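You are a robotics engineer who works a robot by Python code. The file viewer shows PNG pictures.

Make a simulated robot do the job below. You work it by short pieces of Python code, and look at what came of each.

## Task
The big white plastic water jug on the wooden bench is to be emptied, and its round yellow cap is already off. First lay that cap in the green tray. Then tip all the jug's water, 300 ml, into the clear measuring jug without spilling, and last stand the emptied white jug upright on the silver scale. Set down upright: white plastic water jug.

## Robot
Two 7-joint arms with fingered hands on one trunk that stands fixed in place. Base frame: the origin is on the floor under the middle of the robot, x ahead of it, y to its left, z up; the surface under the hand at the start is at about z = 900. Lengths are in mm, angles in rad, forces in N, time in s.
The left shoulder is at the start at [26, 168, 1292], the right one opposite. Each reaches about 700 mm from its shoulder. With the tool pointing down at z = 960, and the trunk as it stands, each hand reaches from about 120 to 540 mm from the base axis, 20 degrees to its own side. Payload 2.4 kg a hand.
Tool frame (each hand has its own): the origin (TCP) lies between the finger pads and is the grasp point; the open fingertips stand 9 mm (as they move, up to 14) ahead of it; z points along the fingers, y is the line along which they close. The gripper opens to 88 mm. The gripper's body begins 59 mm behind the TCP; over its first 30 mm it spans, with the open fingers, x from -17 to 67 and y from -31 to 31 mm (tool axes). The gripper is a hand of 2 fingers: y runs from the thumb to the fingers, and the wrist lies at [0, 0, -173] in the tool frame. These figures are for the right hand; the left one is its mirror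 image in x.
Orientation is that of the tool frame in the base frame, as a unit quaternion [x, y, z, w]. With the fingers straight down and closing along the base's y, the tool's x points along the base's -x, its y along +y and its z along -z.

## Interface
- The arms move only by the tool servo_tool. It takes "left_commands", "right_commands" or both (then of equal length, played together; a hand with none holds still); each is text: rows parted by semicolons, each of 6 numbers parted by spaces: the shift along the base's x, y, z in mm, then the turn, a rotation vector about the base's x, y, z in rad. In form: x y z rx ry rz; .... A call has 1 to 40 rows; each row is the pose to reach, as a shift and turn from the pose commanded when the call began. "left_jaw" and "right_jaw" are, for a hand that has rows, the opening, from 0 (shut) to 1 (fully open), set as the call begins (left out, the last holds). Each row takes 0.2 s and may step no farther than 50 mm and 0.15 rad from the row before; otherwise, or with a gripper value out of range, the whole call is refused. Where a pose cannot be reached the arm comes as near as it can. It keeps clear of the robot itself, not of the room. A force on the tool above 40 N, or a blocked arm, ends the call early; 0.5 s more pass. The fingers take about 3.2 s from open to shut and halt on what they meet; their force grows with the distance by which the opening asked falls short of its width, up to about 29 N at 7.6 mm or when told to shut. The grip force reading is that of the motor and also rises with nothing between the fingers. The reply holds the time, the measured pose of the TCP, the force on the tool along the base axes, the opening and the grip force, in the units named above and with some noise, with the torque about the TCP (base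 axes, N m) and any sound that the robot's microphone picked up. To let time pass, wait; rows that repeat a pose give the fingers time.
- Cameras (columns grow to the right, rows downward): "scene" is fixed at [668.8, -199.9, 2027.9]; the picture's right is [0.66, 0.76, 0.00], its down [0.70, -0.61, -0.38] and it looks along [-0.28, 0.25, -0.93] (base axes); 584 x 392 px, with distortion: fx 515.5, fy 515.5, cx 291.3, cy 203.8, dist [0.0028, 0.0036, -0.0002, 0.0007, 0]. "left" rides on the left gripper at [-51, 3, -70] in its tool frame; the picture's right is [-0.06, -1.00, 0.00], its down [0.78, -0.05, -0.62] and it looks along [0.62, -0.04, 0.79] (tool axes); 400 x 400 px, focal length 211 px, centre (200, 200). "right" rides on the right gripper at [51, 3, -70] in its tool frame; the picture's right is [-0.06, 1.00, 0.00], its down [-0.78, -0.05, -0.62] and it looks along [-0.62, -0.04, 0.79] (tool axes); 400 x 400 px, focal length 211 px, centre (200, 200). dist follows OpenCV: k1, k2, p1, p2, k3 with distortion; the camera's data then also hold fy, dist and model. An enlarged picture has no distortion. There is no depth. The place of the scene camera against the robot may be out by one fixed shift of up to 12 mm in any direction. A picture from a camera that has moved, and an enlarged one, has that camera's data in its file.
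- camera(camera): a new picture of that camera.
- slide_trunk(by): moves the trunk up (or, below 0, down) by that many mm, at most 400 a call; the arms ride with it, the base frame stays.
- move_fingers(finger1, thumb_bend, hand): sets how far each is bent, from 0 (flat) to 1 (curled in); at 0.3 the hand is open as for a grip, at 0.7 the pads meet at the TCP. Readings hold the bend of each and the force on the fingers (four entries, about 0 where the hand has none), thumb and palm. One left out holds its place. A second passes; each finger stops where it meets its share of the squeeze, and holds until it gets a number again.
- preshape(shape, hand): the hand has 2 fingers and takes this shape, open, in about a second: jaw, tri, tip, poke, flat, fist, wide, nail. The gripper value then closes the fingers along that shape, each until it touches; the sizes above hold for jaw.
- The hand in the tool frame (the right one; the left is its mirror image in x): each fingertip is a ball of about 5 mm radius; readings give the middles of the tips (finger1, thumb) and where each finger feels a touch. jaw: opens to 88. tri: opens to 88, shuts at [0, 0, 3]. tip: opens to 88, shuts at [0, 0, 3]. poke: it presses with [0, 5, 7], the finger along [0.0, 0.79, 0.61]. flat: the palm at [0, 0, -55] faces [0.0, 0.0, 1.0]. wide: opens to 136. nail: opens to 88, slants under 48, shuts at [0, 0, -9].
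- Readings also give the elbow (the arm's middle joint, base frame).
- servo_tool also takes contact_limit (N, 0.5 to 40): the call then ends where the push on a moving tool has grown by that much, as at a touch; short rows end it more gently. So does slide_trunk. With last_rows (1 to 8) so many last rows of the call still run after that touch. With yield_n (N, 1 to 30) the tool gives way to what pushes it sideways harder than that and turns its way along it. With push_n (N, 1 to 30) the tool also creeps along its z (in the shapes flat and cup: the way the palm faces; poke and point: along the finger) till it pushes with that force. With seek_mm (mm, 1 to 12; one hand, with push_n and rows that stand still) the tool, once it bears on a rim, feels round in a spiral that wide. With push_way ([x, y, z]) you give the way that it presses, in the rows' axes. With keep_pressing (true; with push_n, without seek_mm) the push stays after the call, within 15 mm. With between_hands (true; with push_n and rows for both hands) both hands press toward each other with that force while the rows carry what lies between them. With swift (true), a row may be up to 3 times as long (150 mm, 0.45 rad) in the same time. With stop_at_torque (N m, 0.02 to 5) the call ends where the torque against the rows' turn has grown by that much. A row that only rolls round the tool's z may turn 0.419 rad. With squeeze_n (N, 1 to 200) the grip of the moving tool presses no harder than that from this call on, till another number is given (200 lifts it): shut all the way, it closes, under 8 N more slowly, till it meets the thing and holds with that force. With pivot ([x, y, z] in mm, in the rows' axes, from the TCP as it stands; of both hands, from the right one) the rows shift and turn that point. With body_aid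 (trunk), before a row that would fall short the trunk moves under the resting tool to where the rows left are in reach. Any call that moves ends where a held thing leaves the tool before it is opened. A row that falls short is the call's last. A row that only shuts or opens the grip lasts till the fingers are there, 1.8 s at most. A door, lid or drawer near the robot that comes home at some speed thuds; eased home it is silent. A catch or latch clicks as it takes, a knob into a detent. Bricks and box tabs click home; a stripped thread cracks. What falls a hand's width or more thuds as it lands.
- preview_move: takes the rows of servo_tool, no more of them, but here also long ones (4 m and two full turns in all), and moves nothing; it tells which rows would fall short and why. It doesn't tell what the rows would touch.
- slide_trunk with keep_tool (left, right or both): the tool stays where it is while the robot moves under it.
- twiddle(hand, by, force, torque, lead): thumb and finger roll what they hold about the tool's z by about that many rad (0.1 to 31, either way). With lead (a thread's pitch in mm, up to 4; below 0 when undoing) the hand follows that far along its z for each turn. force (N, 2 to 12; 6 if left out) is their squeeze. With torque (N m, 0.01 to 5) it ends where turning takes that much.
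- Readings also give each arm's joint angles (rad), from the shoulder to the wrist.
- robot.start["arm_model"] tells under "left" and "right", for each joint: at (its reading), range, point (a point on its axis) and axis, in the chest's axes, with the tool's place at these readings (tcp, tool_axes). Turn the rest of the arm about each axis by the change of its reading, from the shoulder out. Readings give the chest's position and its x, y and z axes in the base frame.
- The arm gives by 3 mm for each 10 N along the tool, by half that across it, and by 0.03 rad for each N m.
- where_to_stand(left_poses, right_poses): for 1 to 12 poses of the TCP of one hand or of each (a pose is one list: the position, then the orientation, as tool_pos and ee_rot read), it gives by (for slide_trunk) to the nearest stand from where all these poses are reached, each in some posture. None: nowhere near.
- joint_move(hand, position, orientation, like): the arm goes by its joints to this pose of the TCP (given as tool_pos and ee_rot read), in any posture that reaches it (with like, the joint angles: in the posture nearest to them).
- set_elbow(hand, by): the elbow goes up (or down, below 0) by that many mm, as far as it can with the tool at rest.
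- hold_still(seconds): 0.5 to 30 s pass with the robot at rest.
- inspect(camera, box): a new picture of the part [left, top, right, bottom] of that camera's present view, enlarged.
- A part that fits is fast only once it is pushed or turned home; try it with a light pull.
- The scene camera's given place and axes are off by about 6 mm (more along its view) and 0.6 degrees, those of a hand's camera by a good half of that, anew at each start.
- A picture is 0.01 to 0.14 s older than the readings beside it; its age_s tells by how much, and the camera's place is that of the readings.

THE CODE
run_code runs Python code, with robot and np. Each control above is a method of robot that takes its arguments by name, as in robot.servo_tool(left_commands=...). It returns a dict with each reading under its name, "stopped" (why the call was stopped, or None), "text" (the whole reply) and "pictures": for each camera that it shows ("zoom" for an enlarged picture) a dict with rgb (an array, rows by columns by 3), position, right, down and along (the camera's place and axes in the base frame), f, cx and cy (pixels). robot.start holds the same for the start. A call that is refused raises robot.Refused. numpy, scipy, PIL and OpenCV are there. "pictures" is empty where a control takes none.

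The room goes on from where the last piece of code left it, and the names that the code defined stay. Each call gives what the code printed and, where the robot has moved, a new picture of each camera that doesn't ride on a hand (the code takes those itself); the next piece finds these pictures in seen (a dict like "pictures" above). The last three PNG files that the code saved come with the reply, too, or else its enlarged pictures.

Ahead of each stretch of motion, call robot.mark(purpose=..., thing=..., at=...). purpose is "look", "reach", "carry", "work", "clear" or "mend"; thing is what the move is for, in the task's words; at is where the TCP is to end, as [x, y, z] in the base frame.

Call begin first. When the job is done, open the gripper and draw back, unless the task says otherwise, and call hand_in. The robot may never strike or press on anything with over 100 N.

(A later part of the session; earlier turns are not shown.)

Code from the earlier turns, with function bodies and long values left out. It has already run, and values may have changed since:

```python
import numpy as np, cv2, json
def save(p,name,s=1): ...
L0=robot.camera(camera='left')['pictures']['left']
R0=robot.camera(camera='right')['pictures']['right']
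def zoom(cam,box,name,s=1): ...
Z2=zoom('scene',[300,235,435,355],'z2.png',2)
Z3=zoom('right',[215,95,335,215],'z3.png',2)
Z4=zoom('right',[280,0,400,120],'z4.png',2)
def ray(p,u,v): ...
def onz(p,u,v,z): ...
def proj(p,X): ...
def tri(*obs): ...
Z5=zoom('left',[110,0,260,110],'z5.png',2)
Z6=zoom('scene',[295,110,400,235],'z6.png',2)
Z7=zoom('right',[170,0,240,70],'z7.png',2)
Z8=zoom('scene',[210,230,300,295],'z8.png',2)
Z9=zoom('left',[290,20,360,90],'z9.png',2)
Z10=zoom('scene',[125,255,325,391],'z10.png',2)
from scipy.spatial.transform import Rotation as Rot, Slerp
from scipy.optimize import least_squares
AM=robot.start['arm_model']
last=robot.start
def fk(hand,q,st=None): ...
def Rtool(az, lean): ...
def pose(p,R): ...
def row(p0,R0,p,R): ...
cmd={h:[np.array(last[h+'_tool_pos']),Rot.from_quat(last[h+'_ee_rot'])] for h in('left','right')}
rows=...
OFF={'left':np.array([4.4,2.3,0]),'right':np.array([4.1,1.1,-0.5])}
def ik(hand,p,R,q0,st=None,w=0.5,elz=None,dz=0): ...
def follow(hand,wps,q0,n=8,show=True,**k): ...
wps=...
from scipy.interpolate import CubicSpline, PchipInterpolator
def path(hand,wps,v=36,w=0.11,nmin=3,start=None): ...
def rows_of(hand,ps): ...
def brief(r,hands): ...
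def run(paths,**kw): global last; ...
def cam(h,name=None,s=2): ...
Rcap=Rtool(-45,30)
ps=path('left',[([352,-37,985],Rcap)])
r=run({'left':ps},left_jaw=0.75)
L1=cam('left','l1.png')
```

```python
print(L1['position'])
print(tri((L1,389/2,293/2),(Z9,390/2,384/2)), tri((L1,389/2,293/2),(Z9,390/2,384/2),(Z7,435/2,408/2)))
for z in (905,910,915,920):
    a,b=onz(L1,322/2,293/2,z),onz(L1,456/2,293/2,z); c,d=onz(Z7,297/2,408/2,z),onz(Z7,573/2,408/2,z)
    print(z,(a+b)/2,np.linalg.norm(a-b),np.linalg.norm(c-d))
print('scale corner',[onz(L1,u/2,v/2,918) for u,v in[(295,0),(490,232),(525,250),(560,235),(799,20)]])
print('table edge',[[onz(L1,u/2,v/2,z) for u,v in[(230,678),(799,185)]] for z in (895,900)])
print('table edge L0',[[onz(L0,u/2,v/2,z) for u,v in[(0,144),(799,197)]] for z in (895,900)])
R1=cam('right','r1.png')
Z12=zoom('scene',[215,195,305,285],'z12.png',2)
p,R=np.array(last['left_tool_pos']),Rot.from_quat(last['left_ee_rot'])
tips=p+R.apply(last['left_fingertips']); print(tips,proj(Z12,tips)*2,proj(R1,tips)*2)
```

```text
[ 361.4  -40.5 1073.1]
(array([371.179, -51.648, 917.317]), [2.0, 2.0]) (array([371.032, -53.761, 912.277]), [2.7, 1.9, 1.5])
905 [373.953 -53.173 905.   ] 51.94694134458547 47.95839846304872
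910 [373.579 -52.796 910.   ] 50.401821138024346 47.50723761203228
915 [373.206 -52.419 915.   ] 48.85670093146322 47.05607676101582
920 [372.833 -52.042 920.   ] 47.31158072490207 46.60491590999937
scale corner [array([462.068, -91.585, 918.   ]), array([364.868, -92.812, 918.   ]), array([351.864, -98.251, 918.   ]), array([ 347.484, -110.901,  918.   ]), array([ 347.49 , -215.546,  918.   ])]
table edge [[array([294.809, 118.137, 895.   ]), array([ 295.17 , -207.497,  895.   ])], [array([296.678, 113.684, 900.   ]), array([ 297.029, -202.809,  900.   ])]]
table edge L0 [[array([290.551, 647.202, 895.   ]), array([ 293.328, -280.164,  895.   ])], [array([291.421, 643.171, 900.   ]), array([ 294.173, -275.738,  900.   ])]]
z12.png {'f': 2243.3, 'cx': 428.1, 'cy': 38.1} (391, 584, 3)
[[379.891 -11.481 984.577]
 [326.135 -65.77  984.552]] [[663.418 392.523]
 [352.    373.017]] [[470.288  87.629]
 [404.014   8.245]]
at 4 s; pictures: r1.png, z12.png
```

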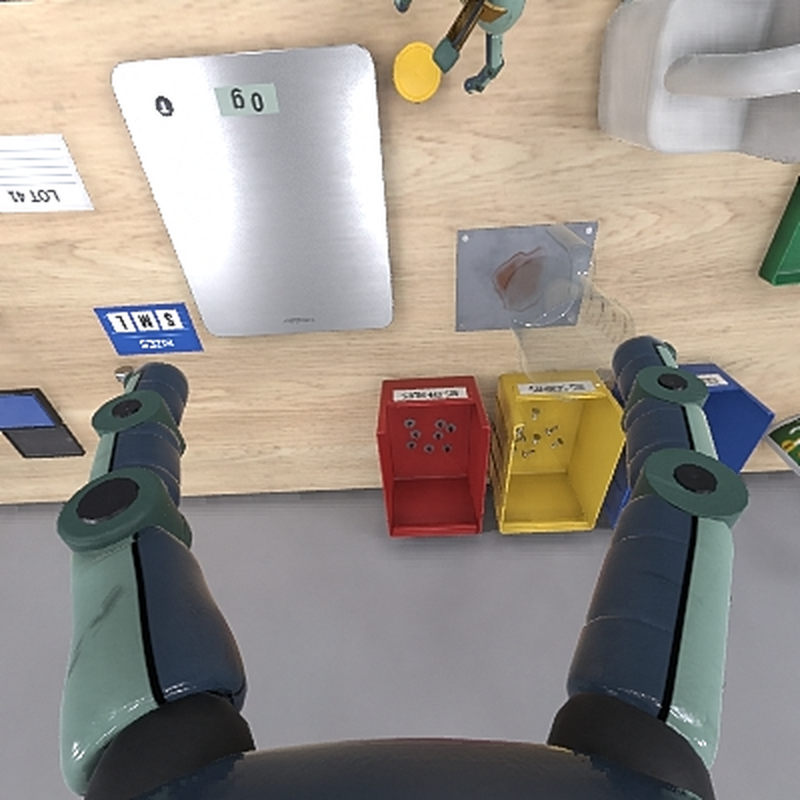

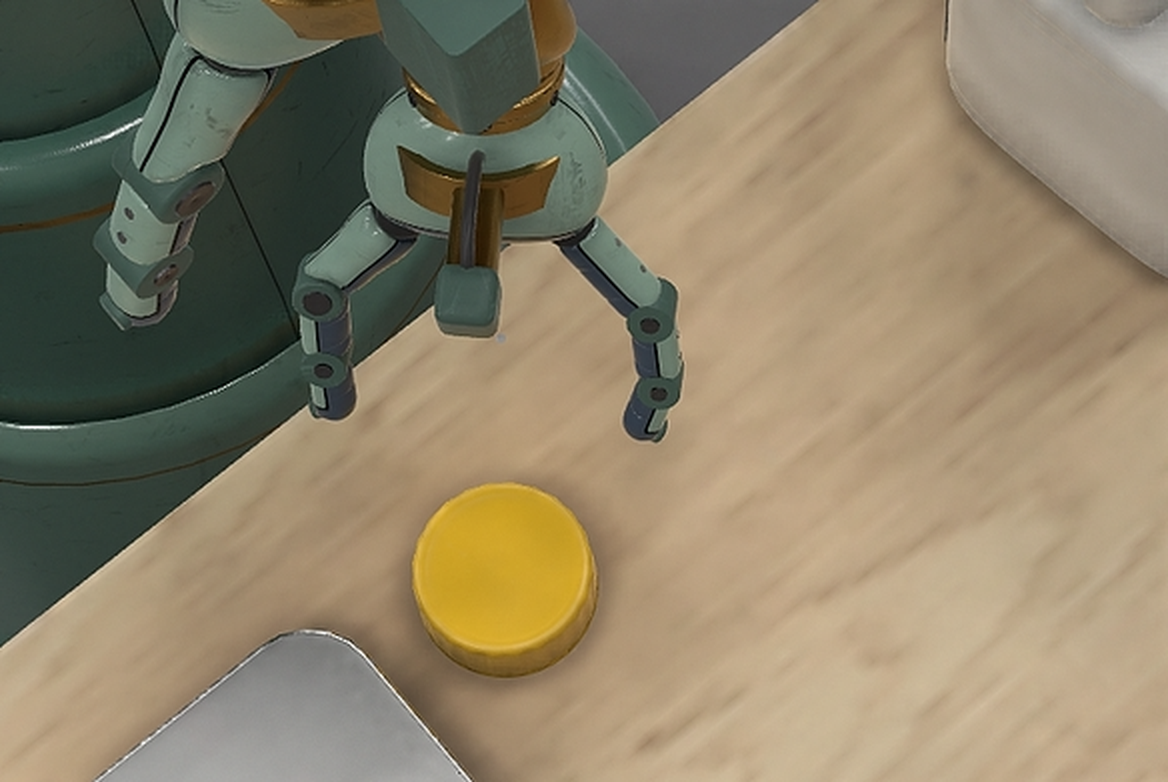

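```python
print(proj(L1,tips)*2)
robot.mark(purpose='reach',thing='round yellow cap',at=[371.5,-52,912])
ps=path('left',[([369,-50,940],Rcap),([371.5,-52,911.5],Rcap)],v=18)
r=run({'left':ps})
L2=cam('left','l2.png')
```

```text
[[222.782 366.97 ]
 [585.476 383.511]]
t 6.3 stopped None chest [11.7, -0.2, 1292.6]
left {'tool_pos': [369.0, -54.0, 911.1], 'ee_rot': [0.37, 0.892, -0.099, 0.239], 'contact_force': [-0.2, -0.5, 0.7], 'torque': [-0.01, -0.03, -0.03], 'gripper_width': 64.9, 'grasp_force': 0.0, 'shape': 'jaw', 'bend': [0.4, 0.4], 'finger forces': [0.0, 0.0, 0.0, 0.0, 0.0, 0.0], 'fingertips': [[0.0, 37.9, 2.9], [-0.3, -38.5, 2.9]], 'joint angles': [1.257, 0.283, -2.035, 1.642, -2.525, 0.749, -0.469], 'elbow': [270.7, 219.9, 1192.4]}
["left joints allow a turn about the tool's z of: [3.316, -4.538]"]
at 6 s; pictures: scene, l2.png
```

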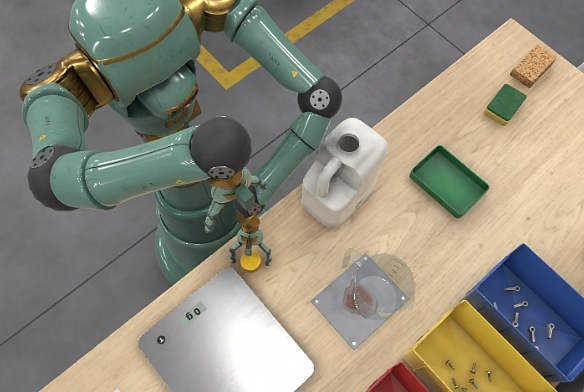

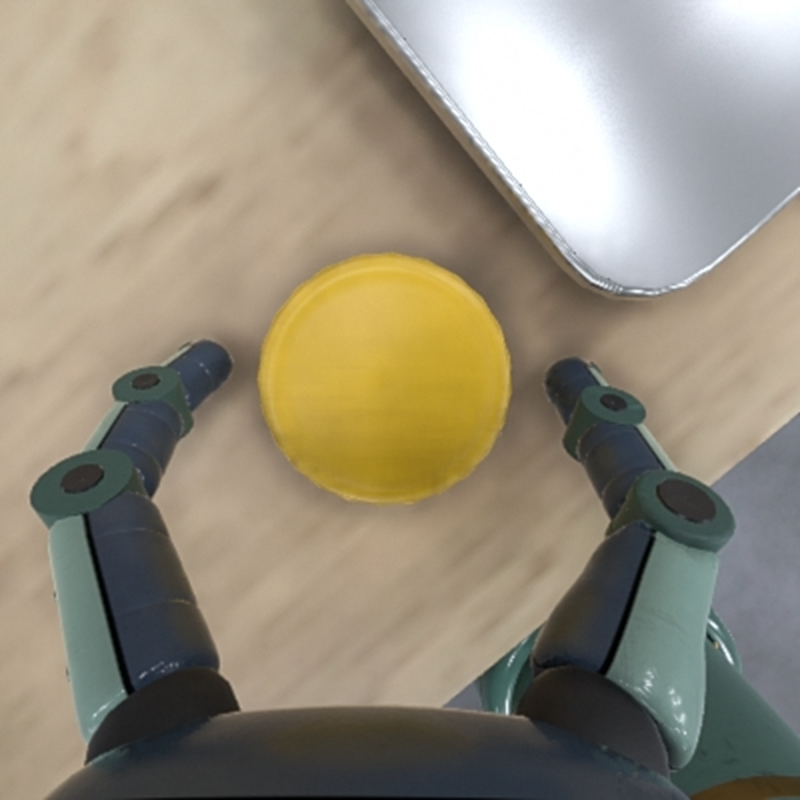

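```python
r=run({'left':[tuple(cmd['left'])]},left_jaw=0.0,squeeze_n=10)
L3=cam('left','l3.png')
print(tri((L1,389/2,293/2),(L2,385/2,378/2)))
for z in (918,920,922,924): print(z,np.linalg.norm(onz(L2,259/2,378/2,z)-onz(L2,511/2,378/2,z)),onz(L2,385/2,378/2,z))
```

```text
t 8.0 stopped None chest [11.7, -0.2, 1292.6]
left {'tool_pos': [369.0, -54.0, 911.3], 'ee_rot': [0.369, 0.892, -0.098, 0.24], 'contact_force': [-0.3, 0.9, 0.2], 'mean force': [-0.23, 0.16, 0.06], 'torque': [0.02, 0.03, -0.01], 'gripper_width': 41.3, 'grasp_force': 10.1, 'shape': 'jaw', 'bend': [0.54, 0.49], 'finger forces': [9.5, 0.0, 0.0, 0.0, 9.4, 0.1], 'fingertips': [[-0.1, 22.9, 3.0], [0.0, -28.7, 2.8]], 'touch': [[1.2, 21.4, 3.2], [0.7, -26.9, 3.5]], 'joint angles': [1.257, 0.283, -2.035, 1.642, -2.525, 0.749, -0.469], 'elbow': [270.7, 219.9, 1192.4]}
["left joints allow a turn about the tool's z of: [3.316, -4.538]"]
(array([372.804, -52.398, 917.754]), [0.4, 0.4])
918 47.50353617500316 [372.547 -52.686 918.   ]
920 46.3084786611666 [372.676 -52.818 920.   ]
922 45.11342114733005 [372.806 -52.949 922.   ]
924 43.91836363349349 [372.936 -53.08  924.   ]
at 8 s; pictures: scene, l3.png
```

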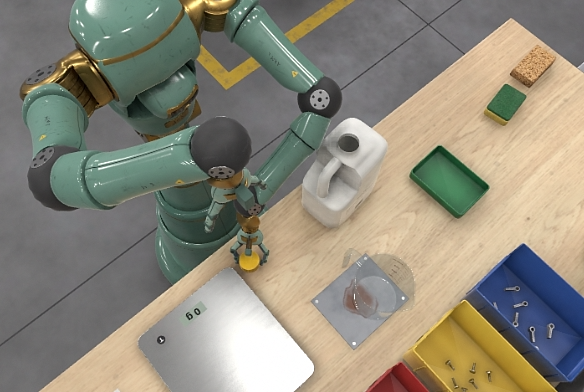

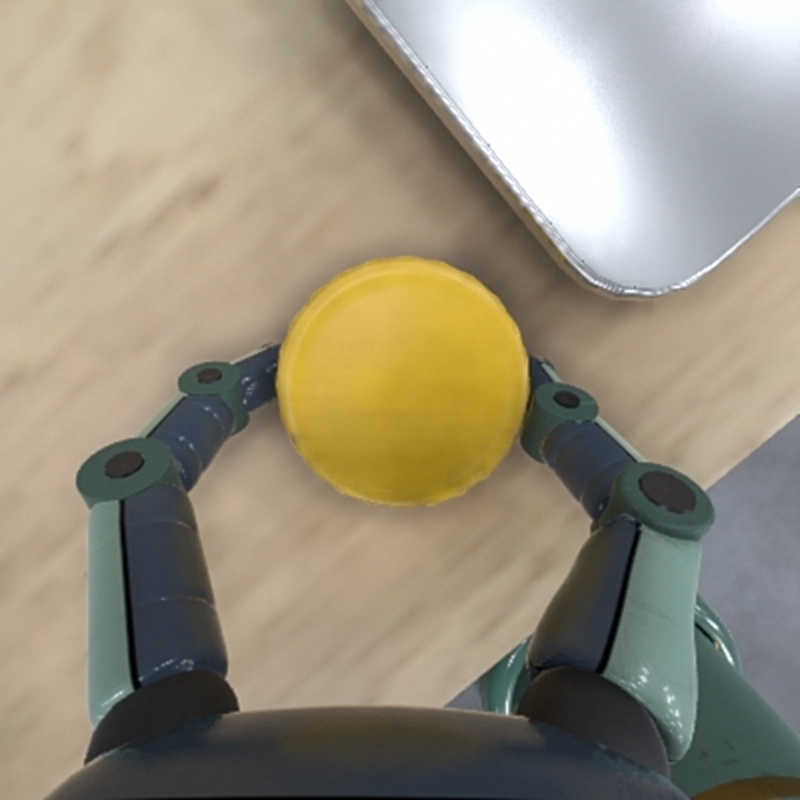

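```python
robot.mark(purpose='carry',thing='round yellow cap',at=[508,418,916])
ps=path('left',[([375,-48,990],Rtool(-45,30)),([430,25,1125],Rtool(-22,30)),([488,140,1160],Rtool(0,30))])
r=run({'left':ps})
L4=cam('left','l4.png')
Z13=zoom('left',[90,220,290,380],'z13.png',2)
```

```text
t 11.7 stopped None chest [12.2, 0.5, 1291.8]
left {'tool_pos': [484.9, 138.0, 1163.1], 'ee_rot': [-0.001, 0.966, 0.001, 0.26], 'contact_force': [0.0, 0.1, 0.2], 'torque': [0.01, 0.0, 0.0], 'gripper_width': 41.3, 'grasp_force': 9.9, 'shape': 'jaw', 'bend': [0.54, 0.49], 'finger forces': [9.7, 0.1, 0.1, 0.0, 9.7, 0.1], 'fingertips': [[-0.1, 22.9, 3.0], [0.0, -28.7, 2.8]], 'touch': [[1.0, 21.3, 3.2], [0.5, -26.7, 3.5]], 'joint angles': [1.869, 0.744, -1.855, 1.78, -1.869, 1.173, -0.447], 'elbow': [234.5, 330.9, 1340.7]}
["left joints allow a turn about the tool's z of: [2.618, -3.491]"]
z13.png {'f': 422.5, 'cx': 220.0, 'cy': 0.0} (400, 400, 3)
at 12 s; pictures: scene, l4.png, z13.png
```

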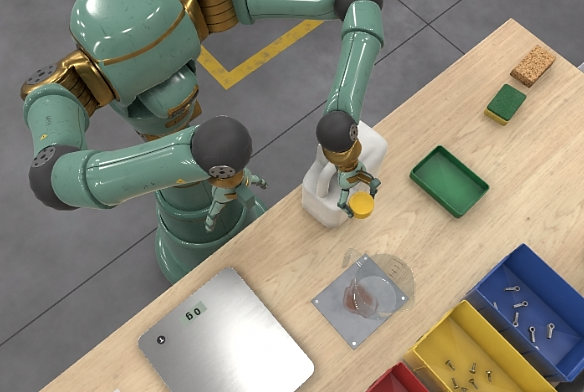

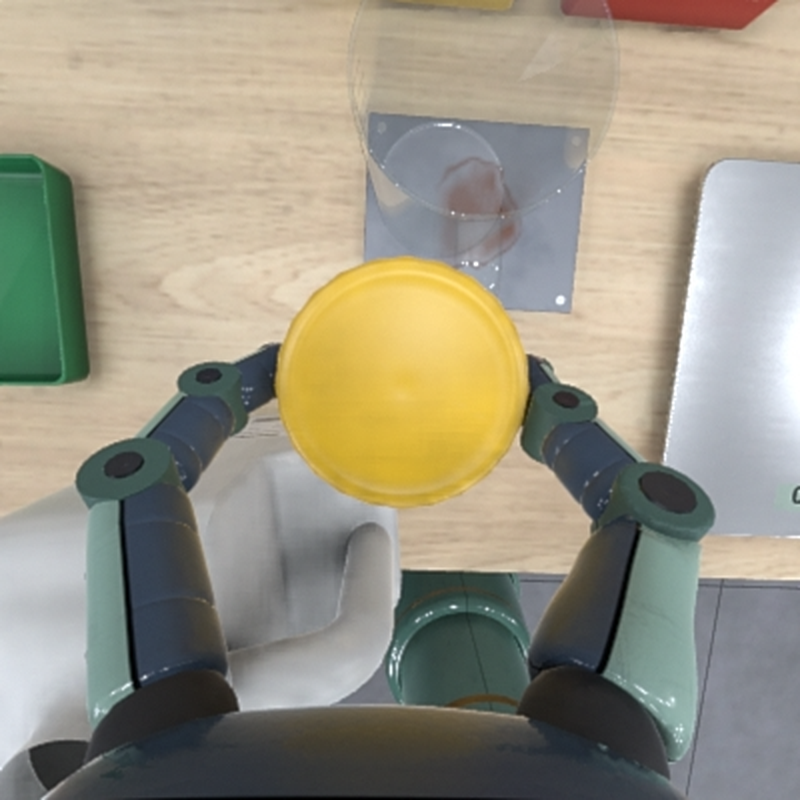

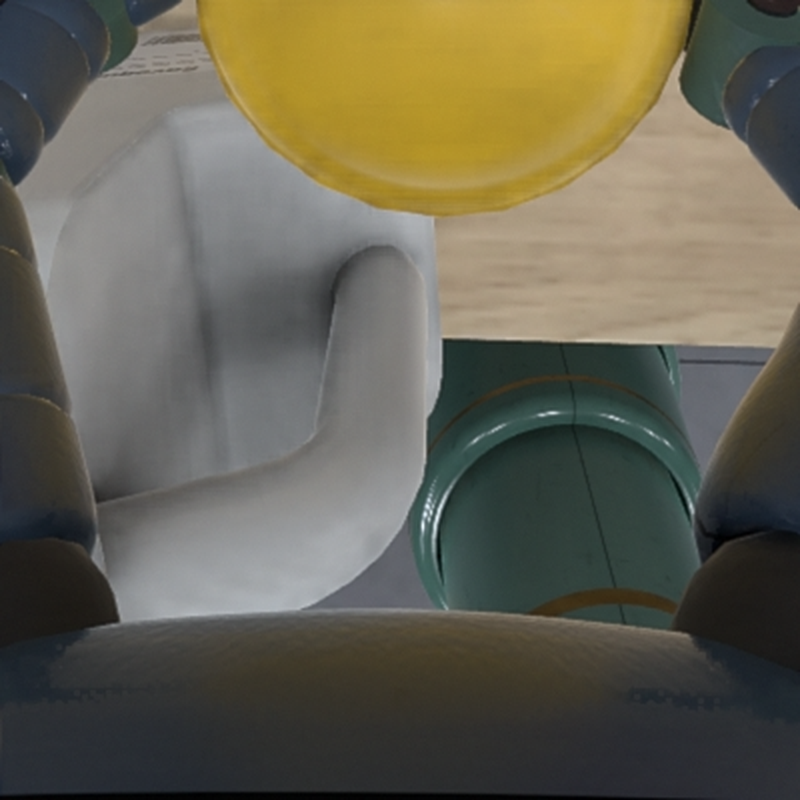

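```python
Z14=zoom('left',[160,0,320,160],'z14.png',2)
print([onz(L4,u/2,v/2,928) for u,v in [(40,155),(62,384)]])
Rtr=Rtool(18,30)
ps=path('left',[([515,310,1135],Rtool(10,30)),([510,418,985],Rtr)])
print(robot.preview_move(left_commands=rows_of('left',ps+[(np.array([510,420,914]),Rtr)]))['text'])
o=follow('left',[cmd['left'],([515,310,1135],Rtool(10,30)),([510,418,985],Rtr),([510,420,914],Rtr)],last['left_joint angles'])
r=run({'left':ps})
L5=cam('left','l5.png')
```

```text
z14.png {'f': 528.1, 'cx': 100.0, 'cy': 500.0} (400, 400, 3)
[array([607.403, 388.383, 928.   ]), array([447.71, 382.93, 928.  ])]
every row is in reach
left fingertips at the last pose, as now bent (base frame): [[503.0, 441.0, 912.0], [519.0, 391.0, 912.0]]
[ 515  310 1135] e0.0 [ 1.81  1.01 -1.9   1.51 -1.81  1.03 -0.79] el [ 193.  382. 1318.] wr [ 425.  293. 1285.]
[510 418 985] e0.0 [ 1.41  0.95 -1.94  1.03 -1.7   0.6  -0.99] el [ 201.  373. 1250.] wr [ 423.  389. 1135.]
[510 420 914] e0.0 [ 1.17  0.78 -1.85  0.69 -1.5   0.47 -1.22] el [ 218.  338. 1198.] wr [ 423.  391. 1064.]
t 15.3 stopped None chest [10.8, 1.9, 1293.5]
left {'tool_pos': [508.8, 417.7, 986.1], 'ee_rot': [-0.151, 0.954, 0.041, 0.255], 'contact_force': [0.3, 0.4, 0.3], 'torque': [0.0, -0.02, -0.01], 'gripper_width': 41.3, 'grasp_force': 10.3, 'shape': 'jaw', 'bend': [0.54, 0.49], 'finger forces': [9.7, 0.0, 0.0, 0.0, 9.8, 0.0], 'fingertips': [[-0.1, 22.9, 3.0], [0.0, -28.7, 2.8]], 'touch': [[1.0, 21.1, 2.9], [0.0, -26.1, 3.7]], 'joint angles': [1.398, 0.96, -1.899, 1.035, -1.726, 0.621, -0.988], 'elbow': [199.1, 374.0, 1253.2]}
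["left joints allow a turn about the tool's z of: [1.92, -4.014]"]
at 15 s; pictures: scene, z14.png, l5.png
```

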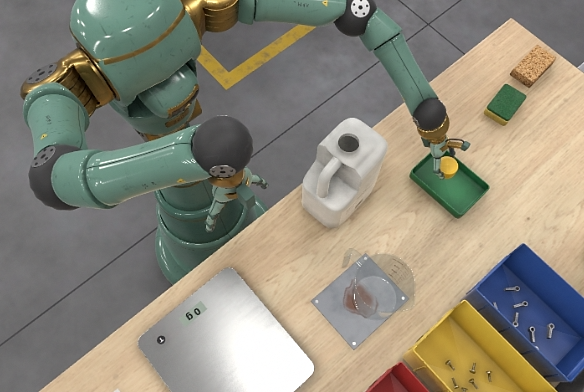

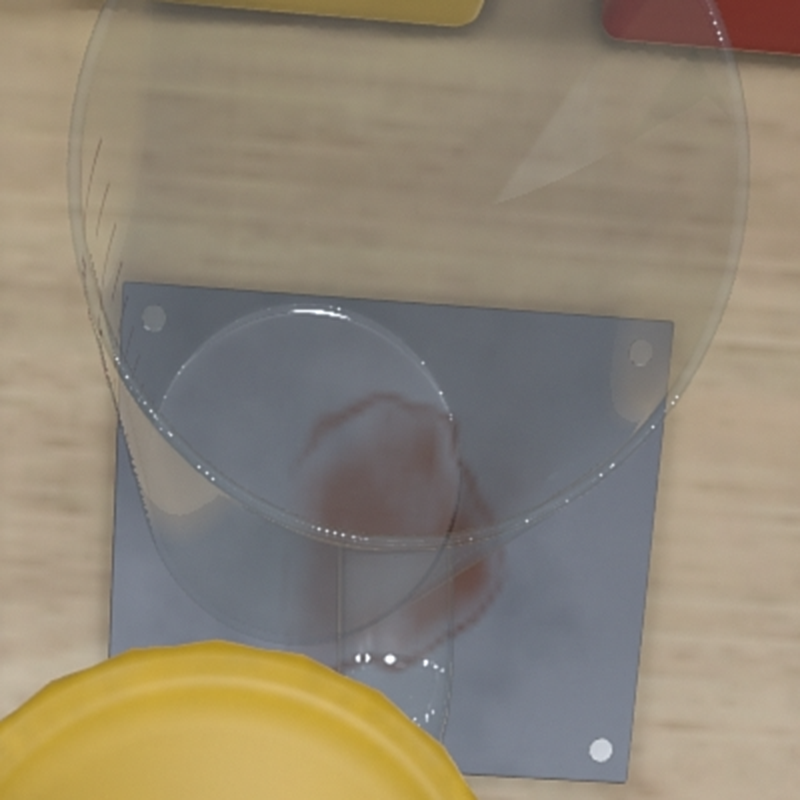

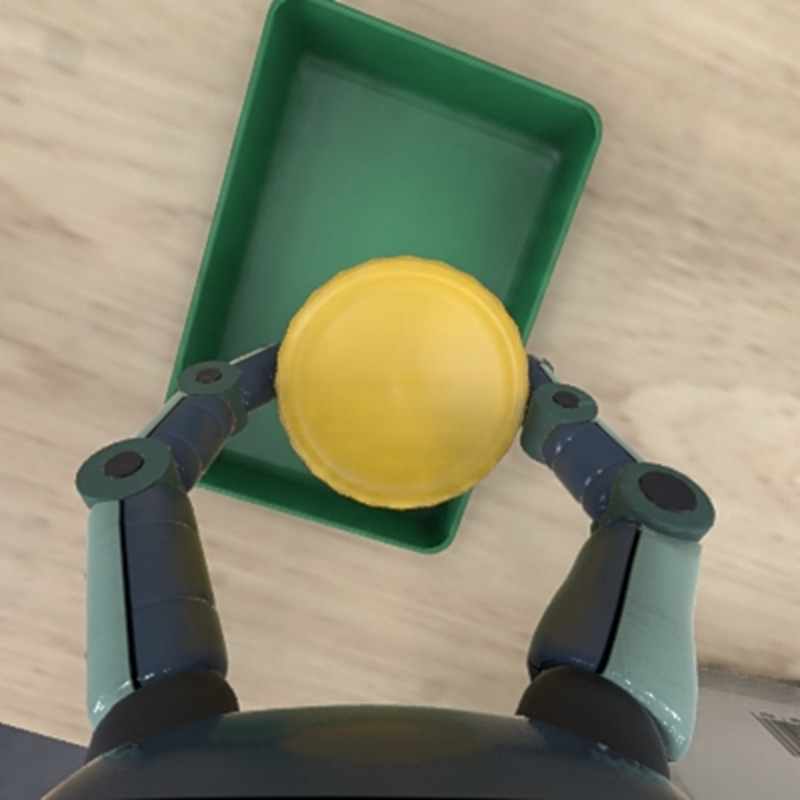

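```python
print([onz(L5,u/2,v/2,930).round() for u,v in [(597,108),(440,550),(272,0),(168,395),(205,488)]])
robot.mark(purpose='carry',thing='round yellow cap',at=[508,430,914])
ps=path('left',[([508,430,925],Rtr)],v=18)
print(robot.preview_move(left_commands=rows_of('left',ps+[(np.array([508,430,910]),Rtr)]))['text'])
r=run({'left':ps})
ps=[(np.array([508,430,z]),Rtr) for z in np.arange(923,908,-2.)]
r=run({'left':ps},contact_limit=2.0)
L6=cam('left','l6.png')
```

```text
[array([607., 389., 930.]), array([453., 380., 930.]), array([597., 492., 930.]), array([473., 486., 930.]), array([446., 465., 930.])]
every row is in reach
left fingertips at the last pose, as now bent (base frame): [[501.0, 451.0, 908.0], [517.0, 401.0, 908.0]]
t 17.1 stopped None chest [10.9, 1.8, 1293.5]
left {'tool_pos': [506.5, 429.1, 925.2], 'ee_rot': [-0.152, 0.954, 0.04, 0.254], 'contact_force': [0.0, 0.1, -0.9], 'torque': [0.02, -0.01, -0.02], 'gripper_width': 41.3, 'grasp_force': 9.9, 'shape': 'jaw', 'bend': [0.54, 0.49], 'finger forces': [9.6, 0.1, 0.0, 0.1, 9.7, 0.0], 'fingertips': [[-0.1, 22.9, 3.0], [0.0, -28.7, 2.8]], 'touch': [[1.7, 21.7, 2.8], [0.2, -26.0, 2.7]], 'joint angles': [1.185, 0.815, -1.808, 0.714, -1.525, 0.499, -1.246], 'elbow': [209.3, 345.6, 1204.1]}
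["left joints allow a turn about the tool's z of: [1.745, -4.538]"]
t 19.1 stopped stopped in row 8 (left hand): the force on the tool changed by as much as was asked; the commanded pose now lies on the row's line, as far along as the tool got chest [10.7, 1.6, 1293.5]
left {'tool_pos': [507.5, 428.2, 915.1], 'ee_rot': [-0.152, 0.954, 0.04, 0.255], 'contact_force': [-0.2, -0.4, 1.7], 'torque': [0.03, 0.0, 0.01], 'gripper_width': 40.7, 'grasp_force': 9.8, 'shape': 'jaw', 'bend': [0.53, 0.5], 'finger forces': [10.2, 0.1, 0.0, 0.0, 10.1, 0.0], 'fingertips': [[0.1, 23.8, 3.3], [0.4, -28.2, 2.5]], 'touch': [[0.1, 21.4, 2.4], [0.4, -26.4, 3.7]], 'joint angles': [1.147, 0.775, -1.778, 0.642, -1.485, 0.489, -1.307], 'elbow': [215.7, 338.5, 1199.3]}
["left joints allow a turn about the tool's z of: [1.571, -4.363]", "stopped in row 8 (left hand): the force on the tool changed by as much as was asked; the commanded pose now lies on the row's line, as far along as the tool got"]
at 19 s; pictures: scene, l6.png
```

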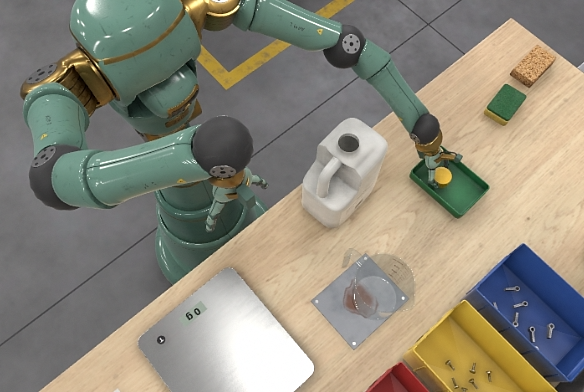

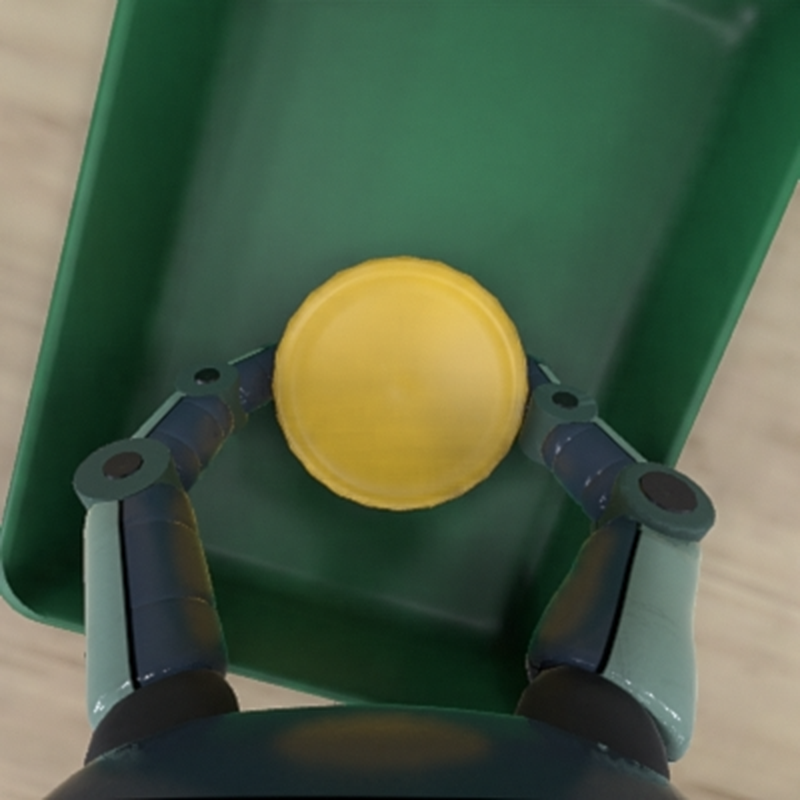

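```python
robot.mark(purpose='clear',thing='round yellow cap',at=[490,425,1100])
r=run({'left':[tuple(cmd['left'])]},left_jaw=0.7)
# bundle adjustment of the three cameras' mounting errors
obs=[] # (cam, pic, u, v, point id)
def add(pid,*os_):
    for c,P,u,v in os_: obs.append((c,P,u/2,v/2,pid))
add('d1',('s',Z2,253,432),('r',Z3,115,159),('l',Z14,600,749))
add('d2',('s',Z2,571,154),('r',Z3,527,133))
add('d3',('s',Z2,816,411),('r',Z3,466,430),('l',Z14,153,318))
add('d4',('s',Z2,496,707),('r',Z3,106,450),('l',Z14,641,352))
add('cap',('s',Z8,531,364),('l',Z9,390,384),('r',Z7,435,408),('l',L1,389,293),('l',L2,385,378))
add('T',('s',Z10,216,487),('r',R0,163,105))
add('mouth',('s',Z6,592,205),('l',Z5,426,245))
add('tipA',('s',Z12,645,422),('r',R1,473,85),('l',L1,211,362))
add('tipB',('s',Z12,334,400),('l',L1,569,380))
known={'tipA':tips[0],'tipB':tips[1]}
ids=sorted(set(o[4] for o in obs)-set(known))
X0=np.array([tri(*[(o[1],o[2],o[3]) for o in obs if o[4]==i])[0] for i in ids])
def corr(P,e):
    B=np.array([P['right'],P['down'],P['along']]).T; B2=B@Rot.from_rotvec(e[3:]).as_matrix()
    Q=dict(P); Q['position']=np.array(P['position'])+B@e[:3]; Q['right'],Q['down'],Q['along']=B2.T; return Q
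def res(x):
    E=dict(zip('slr',x[:18].reshape(3,6))); X=dict(zip(ids,x[18:].reshape(-1,3))); X.update(known); out=[]
    for c,P,u,v,i in obs:
        o,d=ray(corr(P,E[c]),u,v); out+=list(np.cross(X[i]-o,d)/0.8)
    for c,(a,b) in zip('slr',[(8,0.01),(2.5,0.006),(2.5,0.006)]): out+=list(E[c][:3]/a)+list(E[c][3:]/b)
    for i in('d1','d2','d3','d4'): out.append((X[i][2]-902)/2)
    return np.array(out)
s=least_squares(res,np.r_[np.zeros(18),X0.ravel()],x_scale=np.r_[np.tile([1,1,1,.002,.002,.002],3),np.ones(X0.size)])
E=dict(zip('slr',s.x[:18].reshape(3,6))); print(E,dict(zip(ids,s.x[18:].reshape(-1,3))),np.abs(s.fun).max())
C=lambda c,P: corr(P,E[c])
# rim of the measuring jug
rim=[('s',Z2,[(503,290),(510,345),(570,447),(683,497),(640,119),(700,116),(800,150),(868,217),(525,207)]),('r',Z3,[(297,560),(330,460),(390,400),(470,360),(555,353),(620,372),(672,430),(330,640)]),('l',Z14,[(68,170),(118,360),(205,468),(330,535),(440,545),(610,466),(675,400),(748,190)])]
def rr(x): return [np.linalg.norm(onz(C(c,P),u/2,v/2,x[2])[:2]-x[:2])-x[3] for c,P,l in rim for u,v in l]
s2=least_squares(rr,[610,97,1040,60]); print('rim',s2.x,s2.fun.round(1))
```

```text
t 20.3 stopped None chest [10.9, 1.7, 1293.5]
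left {'tool_pos': [507.4, 428.4, 914.7], 'ee_rot': [-0.152, 0.954, 0.04, 0.254], 'contact_force': [-0.3, 0.0, -1.1], 'mean force': [-0.39, -0.03, 0.51], 'torque': [0.02, -0.03, 0.02], 'gripper_width': 60.9, 'grasp_force': 0.1, 'shape': 'jaw', 'bend': [0.42, 0.42], 'finger forces': [0.0, 0.0, 0.0, 0.0, 0.0, 0.0], 'fingertips': [[0.2, 35.4, 3.4], [0.2, -37.5, 3.1]], 'joint angles': [1.147, 0.775, -1.778, 0.642, -1.485, 0.487, -1.307], 'elbow': [215.7, 338.5, 1199.3]}
["left joints allow a turn about the tool's z of: [1.571, -4.363]"]
{'s': array([  2.055,  -6.974, -10.979,  -0.   ,   0.003,   0.002]), 'l': array([ 2.785,  0.78 , -0.635,  0.002,  0.004,  0.003]), 'r': array([-0.714,  0.184,  3.521,  0.005,  0.002, -0.001])} {'T': array([ 381.227, -306.16 ,  927.027]), 'cap': array([370.261, -54.744, 922.868]), 'd1': array([533.714,  -1.484, 903.707]), 'd2': array([534.381, 148.443, 902.047]), 'd3': array([654.172, 148.866, 901.488]), 'd4': array([653.511,  -1.602, 903.55 ]), 'mouth': array([ 374.778,  211.343, 1154.047])} 2.2348569938853635
rim [ 610.388  100.598 1048.984   59.217] [-0.4 -0.5  0.1 -1.1  0.3 -0.3 -0.4  0.2 -0.2 -0.2 -0.   0.4  0.9  0.1
 -0.1 -0.8  0.6  0.9 -0.1 -0.3 -0.1  0.3 -0.5  0.2  0.6]
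at 20 s; pictures: scene
```

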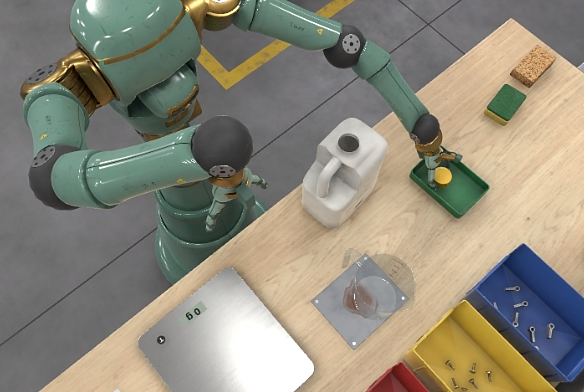

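```python
# handle as a tube along a 3-point polyline in the jug's mid-plane; fit to silhouettes
sil_low=[('s',Z6,[(392,500),(396,460),(463,510),(468,470)]),('r',Z4,[(440,179),(540,177),(400,316),(520,322)]),('l',Z13,[(333,320),(322,400),(426,310),(426,400)])]
sil_up=[('s',Z6,[(440,360),(480,311),(500,398),(535,357)]),('r',Z4,[(720,162),(795,144),(730,313),(795,301)]),('l',Z13,[(140,493),(250,469),(340,593)]),('l',Z5,[(590,166),(680,159),(590,290),(680,282)])]
def jf(x): 
    a=np.array([np.cos(x[2]),np.sin(x[2]),0]); return np.array([x[0],x[1],0]),a
def lined(o,d,p,q):
    n=np.cross(d,q-p); return abs((p-o)@n)/np.linalg.norm(n)
mo=[('s',Z6,[(524,205),(592,144),(661,207),(592,265)]),('l',Z5,[(324,243),(424,116),(527,240),(425,368)])]
def rh(x):
    c,a=jf(x); P=lambda s,z:c+a*s+[0,0,z]; out=[]
    for cc,Pc,l in sil_low:
        for u,v in l: out.append(lined(*ray(C(cc,Pc),u/2,v/2),P(x[3],1040),P(x[4],1080))-x[7])
    for cc,Pc,l in sil_up:
        for u,v in l: out.append(lined(*ray(C(cc,Pc),u/2,v/2),P(-65,x[5]),P(-35,x[6]))-x[7])
    for cc,Pc,l in mo:
        for u,v in l: out.append(np.linalg.norm(onz(C(cc,Pc),u/2,v/2,x[8])[:2]-x[:2])-x[9])
    return out
s3=least_squares(rh,[375,211,1.68,-75,-72,1100,1115,12,1150,21],x_scale=[1,1,.01,1,1,1,1,1,1,1]); print(s3.x,np.degrees(s3.x[2]),s3.fun.round(1))
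c0,a0=jf(s3.x); b0=np.cross([0,0,1],a0)
def onplane(P,u,v,p,n):
    o,d=ray(P,u,v); return o+d*((p-o)@n)/(d@n)
def loc(X): return np.array([(X-c0)@a0,(X-c0)@b0,X[2]]).round(1)
for uv in [(380,285),(372,440),(355,500),(290,535),(110,570)]: print('centreline',loc(onplane(C('l',Z13),uv[0]/2,uv[1]/2,c0,b0)))
for uv in [(300,590),(330,632),(440,725),(490,742),(560,708),(700,555),(740,505)]: print('base',loc(onz(C('s',Z6),uv[0]/2,uv[1]/2,904)))
print('corner',loc(tri((C('s',Z6),399/2,218/2),(C('l',Z5),535/2,496/2))[0]))
print('notch',loc(tri((C('s',Z6),648/2,512/2),(C('l',Z13),168/2,110/2),(C('r',Z4),585/2,503/2))[0]))
```

```text
[ 374.346  211.565    1.702  -70.271  -70.561 1116.044 1124.032   11.49
 1153.923   21.285] 97.52835238082085 [ 0.1  0.2  1.1  0.6  0.7  0.2  0.5 -0.3 -0.1 -0.5  0.6 -0.4 -1.3 -1.1
  0.6  0.9  0.1  0.5 -0.2 -0.3 -0.4 -1.2  0.1 -0.3 -0.5  0.1  0.4 -0.1
  0.1  0.2  0.1 -0.2 -0.2 -0.1  0.1]
centreline [ -70.     0.  1032.6]
centreline [ -70.7   -0.  1097.3]
centreline [ -68.4   -0.  1113.3]
centreline [ -57.7   -0.  1120.1]
centreline [ -28.4   -0.  1123.9]
base [-78.   45.7 904. ]
base [-83.5  26.  904. ]
base [-84.6 -29.2 904. ]
base [-77.4 -47.5 904. ]
base [-49.7 -58.6 904. ]
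base [ 33.8 -59.4 904. ]
base [ 60.4 -58.1 904. ]
corner [ -22.5   57.4 1107. ]
notch [ -23.3  -57.8 1042.8]
at 20 s; pictures: none, as the robot has not moved
```

```python
def Rzx(z,x):
    z=np.array(z,float);z/=np.linalg.norm(z);x=np.array(x,float);x=x-z*(x@z);x/=np.linalg.norm(x); return Rot.from_matrix(np.array([x,np.cross(z,x),z]).T)
def dirv(az,el=0): az,el=np.radians([az,el]); return np.array([np.cos(az)*np.cos(el),np.sin(az)*np.cos(el),np.sin(el)])
def Rside(az,tilt=0,pitch=0): return Rot.from_rotvec(-dirv(az)*np.radians(tilt))*Rzx(dirv(az,-pitch),[0,0,1])
H=c0-70.4*a0+[0,0,1068]; print(H)
cmd['right']=[np.array(last['right_tool_pos']),Rot.from_quat(last['right_ee_rot'])]
def tcp_for_lip(lip,az,t):
    Rj=Rot.from_rotvec(-dirv(az)*np.radians(t)); return np.array(lip)-Rj.apply(dirv(az+90)*91+[0,0,86])
for pitch in (0,15):
  for mid in (90,):
    wps=[cmd['right'],([390,-20,1240],Rzx(dirv(25,-50),dirv(115 if mid>0 else -65))),(H-35*dirv(7.5)-70*a0+[0,0,20],Rside(25,0,pitch)),(H-30*dirv(7.5),Rside(7.5,0,pitch)),(H,Rside(7.5,0,pitch)),(H+[0,0,60],Rside(7.5,0,pitch)),
      ([450,-60,1180],Rside(10,20,pitch)),(tcp_for_lip([610,80,1140],20,75),Rside(20,75,pitch)),(tcp_for_lip([610,95,1100],20,115),Rside(20,115,pitch)),(tcp_for_lip([610,95,1075],20,165),Rside(20,165,pitch)),
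      (tcp_for_lip([610,60,1150],20,90),Rside(20,90,pitch)),([520,-295,1100],Rside(0,0,pitch))]
    o=follow('right',wps,last['right_joint angles'])
    print(robot.preview_move(right_commands=rows_of('right',wps[1:]))['text'])
Rwatch=Rzx(dirv(-45,-25),dirv(-135))
wl=[cmd['left'],([495,426,990],Rtr),([480,410,1130],Rwatch)]
o=follow('left',wl,last['left_joint angles']); print((Rwatch*Rtr.inv()).magnitude())
print(robot.preview_move(left_commands=rows_of('left',wl[1:]))['text'])
```

```text
[ 383.569  141.772 1068.   ]
[ 390  -20 1240] e0.0 [ 1.87  0.68 -1.54  2.19  1.23 -1.29  1.16] el [ 245. -316. 1356.] wr [ 285.  -68. 1373.]
[ 358.04    67.807 1088.   ] e0.0 [ 0.55  0.43 -1.4   2.08 -0.89 -1.05  2.97] el [ 159. -254. 1073.] wr [ 197.   -6. 1088.]
[ 353.826  137.856 1068.   ] e0.0 [ 0.46 -0.02 -1.41  1.67 -1.1  -1.35  2.96] el [ 143. -134. 1050.] wr [ 178.  114. 1068.]
[ 383.569  141.772 1068.   ] e0.0 [ 0.51 -0.05 -1.37  1.58 -1.06 -1.29  3.  ] el [ 157. -128. 1058.] wr [ 208.  118. 1068.]
[ 383.569  141.772 1128.   ] e0.0 [ 0.56 -0.07 -1.31  1.75 -0.96 -1.35  2.79] el [ 169. -122. 1067.] wr [ 208.  118. 1128.]
[ 450  -60 1180] e0.0 [ 0.74  0.69 -1.08  2.21 -0.47 -1.12  2.51] el [ 183. -320. 1132.] wr [ 275.  -91. 1180.]
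[ 646.467  -20.192 1205.641] e0.0 [ 1.32  0.35 -1.41  1.12 -0.38 -0.42  1.96] el [ 281. -233. 1226.] wr [ 480.  -81. 1206.]
[ 623.504   57.897 1218.819] e0.0 [ 1.52  0.18 -1.75  1.15 -0.26 -0.65  1.47] el [ 296. -189. 1269.] wr [ 457.   -2. 1219.]
[ 587.55   156.682 1181.622] e0.0 [ 1.59 -0.18 -2.09  0.96 -0.12 -0.82  0.86] el [ 288.  -95. 1277.] wr [ 421.   96. 1182.]
[ 639.414  -20.814 1241.   ] e0.0 [ 1.46  0.4  -1.54  1.23 -0.23 -0.48  1.7 ] el [ 284. -246. 1260.] wr [ 473.  -81. 1242.]
[ 520 -295 1100] e0.0 [ 0.26  0.79 -0.35  1.66 -0.62 -0.31  3.  ] el [  98. -353. 1108.] wr [ 343. -296. 1100.]
every row is in reach
right fingertips at the last pose, as now bent (base frame): [[522.0, -345.0, 1101.0], [521.0, -247.0, 1101.0]]
[ 390  -20 1240] e0.0 [ 1.87  0.68 -1.54  2.19  1.23 -1.29  1.16] el [ 245. -316. 1356.] wr [ 285.  -68. 1373.]
[ 358.04    67.807 1088.   ] e0.0 [ 0.76  0.42 -1.48  2.19 -0.44 -1.28  2.85] el [ 202. -253. 1105.] wr [ 202.   -4. 1133.]
[ 353.826  137.856 1068.   ] e0.0 [ 0.66 -0.02 -1.5   1.78 -0.65 -1.59  2.91] el [ 189. -134. 1078.] wr [ 184.  115. 1113.]
[ 383.569  141.772 1068.   ] e0.0 [ 0.71 -0.03 -1.46  1.69 -0.6  -1.51  2.92] el [ 199. -130. 1086.] wr [ 214.  119. 1113.]
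[ 383.569  141.772 1128.   ] e0.0 [ 0.78 -0.07 -1.38  1.82 -0.52 -1.62  2.78] el [ 215. -122. 1102.] wr [ 214.  119. 1173.]
[ 450  -60 1180] e0.0 [ 0.95  0.65 -1.16  2.24 -0.11 -1.42  2.44] el [ 217. -311. 1163.] wr [ 279.  -75. 1223.]
[ 646.467  -20.192 1205.641] e0.0 [ 1.37  0.26 -1.47  1.13 -0.17 -0.77  1.83] el [ 289. -210. 1237.] wr [ 470.  -38. 1218.]
[ 623.504   57.897 1218.819] e0.0 [ 1.46  0.05 -1.72  1.05 -0.34 -0.95  1.48] el [ 295. -154. 1252.] wr [ 448.   38. 1200.]
[ 587.55   156.682 1181.622] e0.0 [ 1.41 -0.28 -2.04  0.71 -0.49 -0.96  1.02] el [ 273.  -69. 1233.] wr [ 422.  109. 1139.]
[ 639.414  -20.814 1241.   ] e0.0 [ 1.46  0.29 -1.54  1.22 -0.17 -0.84  1.64] el [ 291. -219. 1258.] wr [ 463.  -37. 1242.]
[ 520 -295 1100] e0.0 [ 0.69  1.11 -0.95  1.74 -0.14 -0.54  3.  ] el [ 125. -400. 1194.] wr [ 349. -296. 1145.]
every row is in reach
right fingertips at the last pose, as now bent (base frame): [[522.0, -345.0, 1100.0], [521.0, -247.0, 1101.0]]
[495 426 990] e0.0 [ 1.39  1.03 -1.88  1.11 -1.77  0.63 -0.96] el [ 184.  386. 1252.] wr [ 408.  397. 1140.]
[ 480  410 1130] e0.0 [ 1.18  1.19 -1.3   0.87 -0.44  1.09 -1.56] el [ 143.  410. 1250.] wr [ 365.  519. 1203.]
1.2025736514143008
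every row is in reach
left fingertips at the last pose, as now bent (base frame): [[471.0, 418.0, 1095.0], [492.0, 397.0, 1161.0]]
at 20 s; pictures: scene
```

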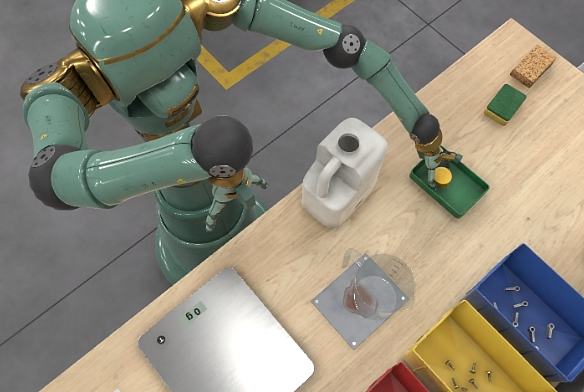

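```python
PIT=10
d0=dirv(7.5)
pr=path('right',[([390,-25,1235],Rzx(dirv(25,-50),dirv(115))),(H-40*d0-70*a0+[0,0,35],Rside(22,15,PIT+5)),(H-38*d0-4*a0+[0,0,7],Rside(7.5,0,PIT))],v=24,w=0.135)
pl=path('left',wl[1:],v=22,w=0.1)
print(len(pr),len(pl))
n=len(pr); plp=pl+[pl[-1]]*(n-len(pl))
print(robot.preview_move(right_commands=rows_of('right',pr),left_commands=rows_of('left',plp))['text'])
for p,R in pr[-10:]: print(loc(p),loc(p+R.apply([0,-25,3])),loc(p+R.apply([0,25,3])),loc(p+R.apply([0,-36,-32])))
```

```text
27 19
every row is in reach
left fingertips at the last pose, as now bent (base frame): [[471.0, 418.0, 1095.0], [492.0, 397.0, 1161.0]]
right fingertips at the last pose, as now bent (base frame): [[355.0, 84.0, 1076.0], [341.0, 181.0, 1076.0]]
[-188.8   32.3 1152.6] [-173.2   43.2 1136.1] [-202.5   16.2 1166.3] [-177.2   78.5 1145.6]
[-179.7   34.6 1140.9] [-161.6   44.  1126. ] [-196.    19.9 1153.3] [-164.    79.6 1134.4]
[-169.7   36.6 1129.5] [-149.5   44.3 1116.5] [-188.3   23.5 1140.3] [-150.1   80.2 1123.9]
[-158.7   38.3 1118.5] [-136.7   44.2 1107.7] [-179.2   26.8 1127.4] [-135.4   80.3 1114.3]
[-146.5   39.6 1107.9] [-123.2   43.6 1099.5] [-168.8   29.8 1114.7] [-120.    79.7 1105.5]
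[-132.2   40.2 1097.8] [-107.8   42.3 1091.7] [-155.6   32.4 1102.5] [-102.5   78.2 1097.4]
[-111.3   39.8 1088.3] [ -86.5   39.8 1084.4] [-135.7   33.9 1091. ] [ -78.8   75.3 1090.2]
[ -91.    38.9 1080.8] [ -66.    37.2 1078.8] [-115.8   34.6 1081.8] [ -56.5   72.2 1084.7]
[ -78.5   38.2 1076.5] [ -53.5   35.6 1075.5] [-103.5   34.9 1076.3] [ -42.8   70.2 1081.6]
[ -74.4   38.  1075. ] [ -49.4   35.  1074.5] [ -99.4   35.1 1074.5] [ -38.4   69.5 1080.6]
at 20 s; pictures: scene
```

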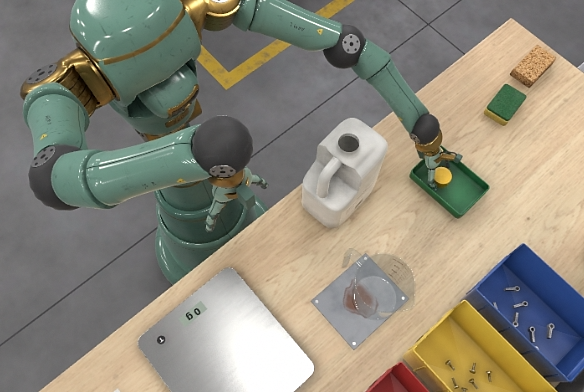

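```python
robot.mark(purpose='reach',thing='white plastic water jug',at=[float(x) for x in H.round()])
r=run({'right':pr,'left':pl},right_jaw=0.45)
R2=cam('right','r2.png'); L7=cam('left','l7.png')
Z15=zoom('scene',[255,110,400,235],'z15.png',2)
```

```text
t 26.2 stopped None chest [10.1, 2.0, 1293.4]
right {'tool_pos': [345.5, 132.6, 1076.0], 'ee_rot': [0.765, 0.05, 0.641, -0.043], 'contact_force': [-0.2, -0.2, 0.4], 'torque': [0.0, 0.01, 0.01], 'gripper_width': 39.8, 'grasp_force': 0.1, 'shape': 'jaw', 'bend': [0.52, 0.52], 'finger forces': [0.1, 0.0, 0.0, 0.0, 0.0, 0.0], 'fingertips': [[0.4, 24.6, 4.0], [0.5, -24.1, 3.2]], 'joint angles': [0.534, -0.012, -1.435, 1.808, -0.843, -1.497, 2.845], 'elbow': [161.1, -138.8, 1057.2]}
left {'tool_pos': [479.0, 410.0, 1128.2], 'ee_rot': [-0.326, 0.778, -0.496, 0.206], 'contact_force': [-0.3, 0.6, -0.1], 'torque': [-0.02, 0.0, 0.02], 'gripper_width': 61.3, 'grasp_force': 0.0, 'shape': 'jaw', 'bend': [0.42, 0.42], 'finger forces': [0.1, 0.0, 0.0, 0.0, 0.1, 0.0], 'fingertips': [[0.2, 35.4, 3.4], [0.2, -37.5, 3.1]], 'joint angles': [1.194, 1.197, -1.314, 0.869, -0.433, 1.089, -1.557], 'elbow': [140.6, 409.2, 1251.7]}
["left joints allow a turn about the tool's z of: [1.396, -4.712]", "right joints allow a turn about the tool's z of: [0.349, -6.283]"]
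z15.png {'f': 1614.6, 'cx': 178.6, 'cy': 293.7} (391, 584, 3)
at 26 s; pictures: scene, r2.png, l7.png, z15.png
```

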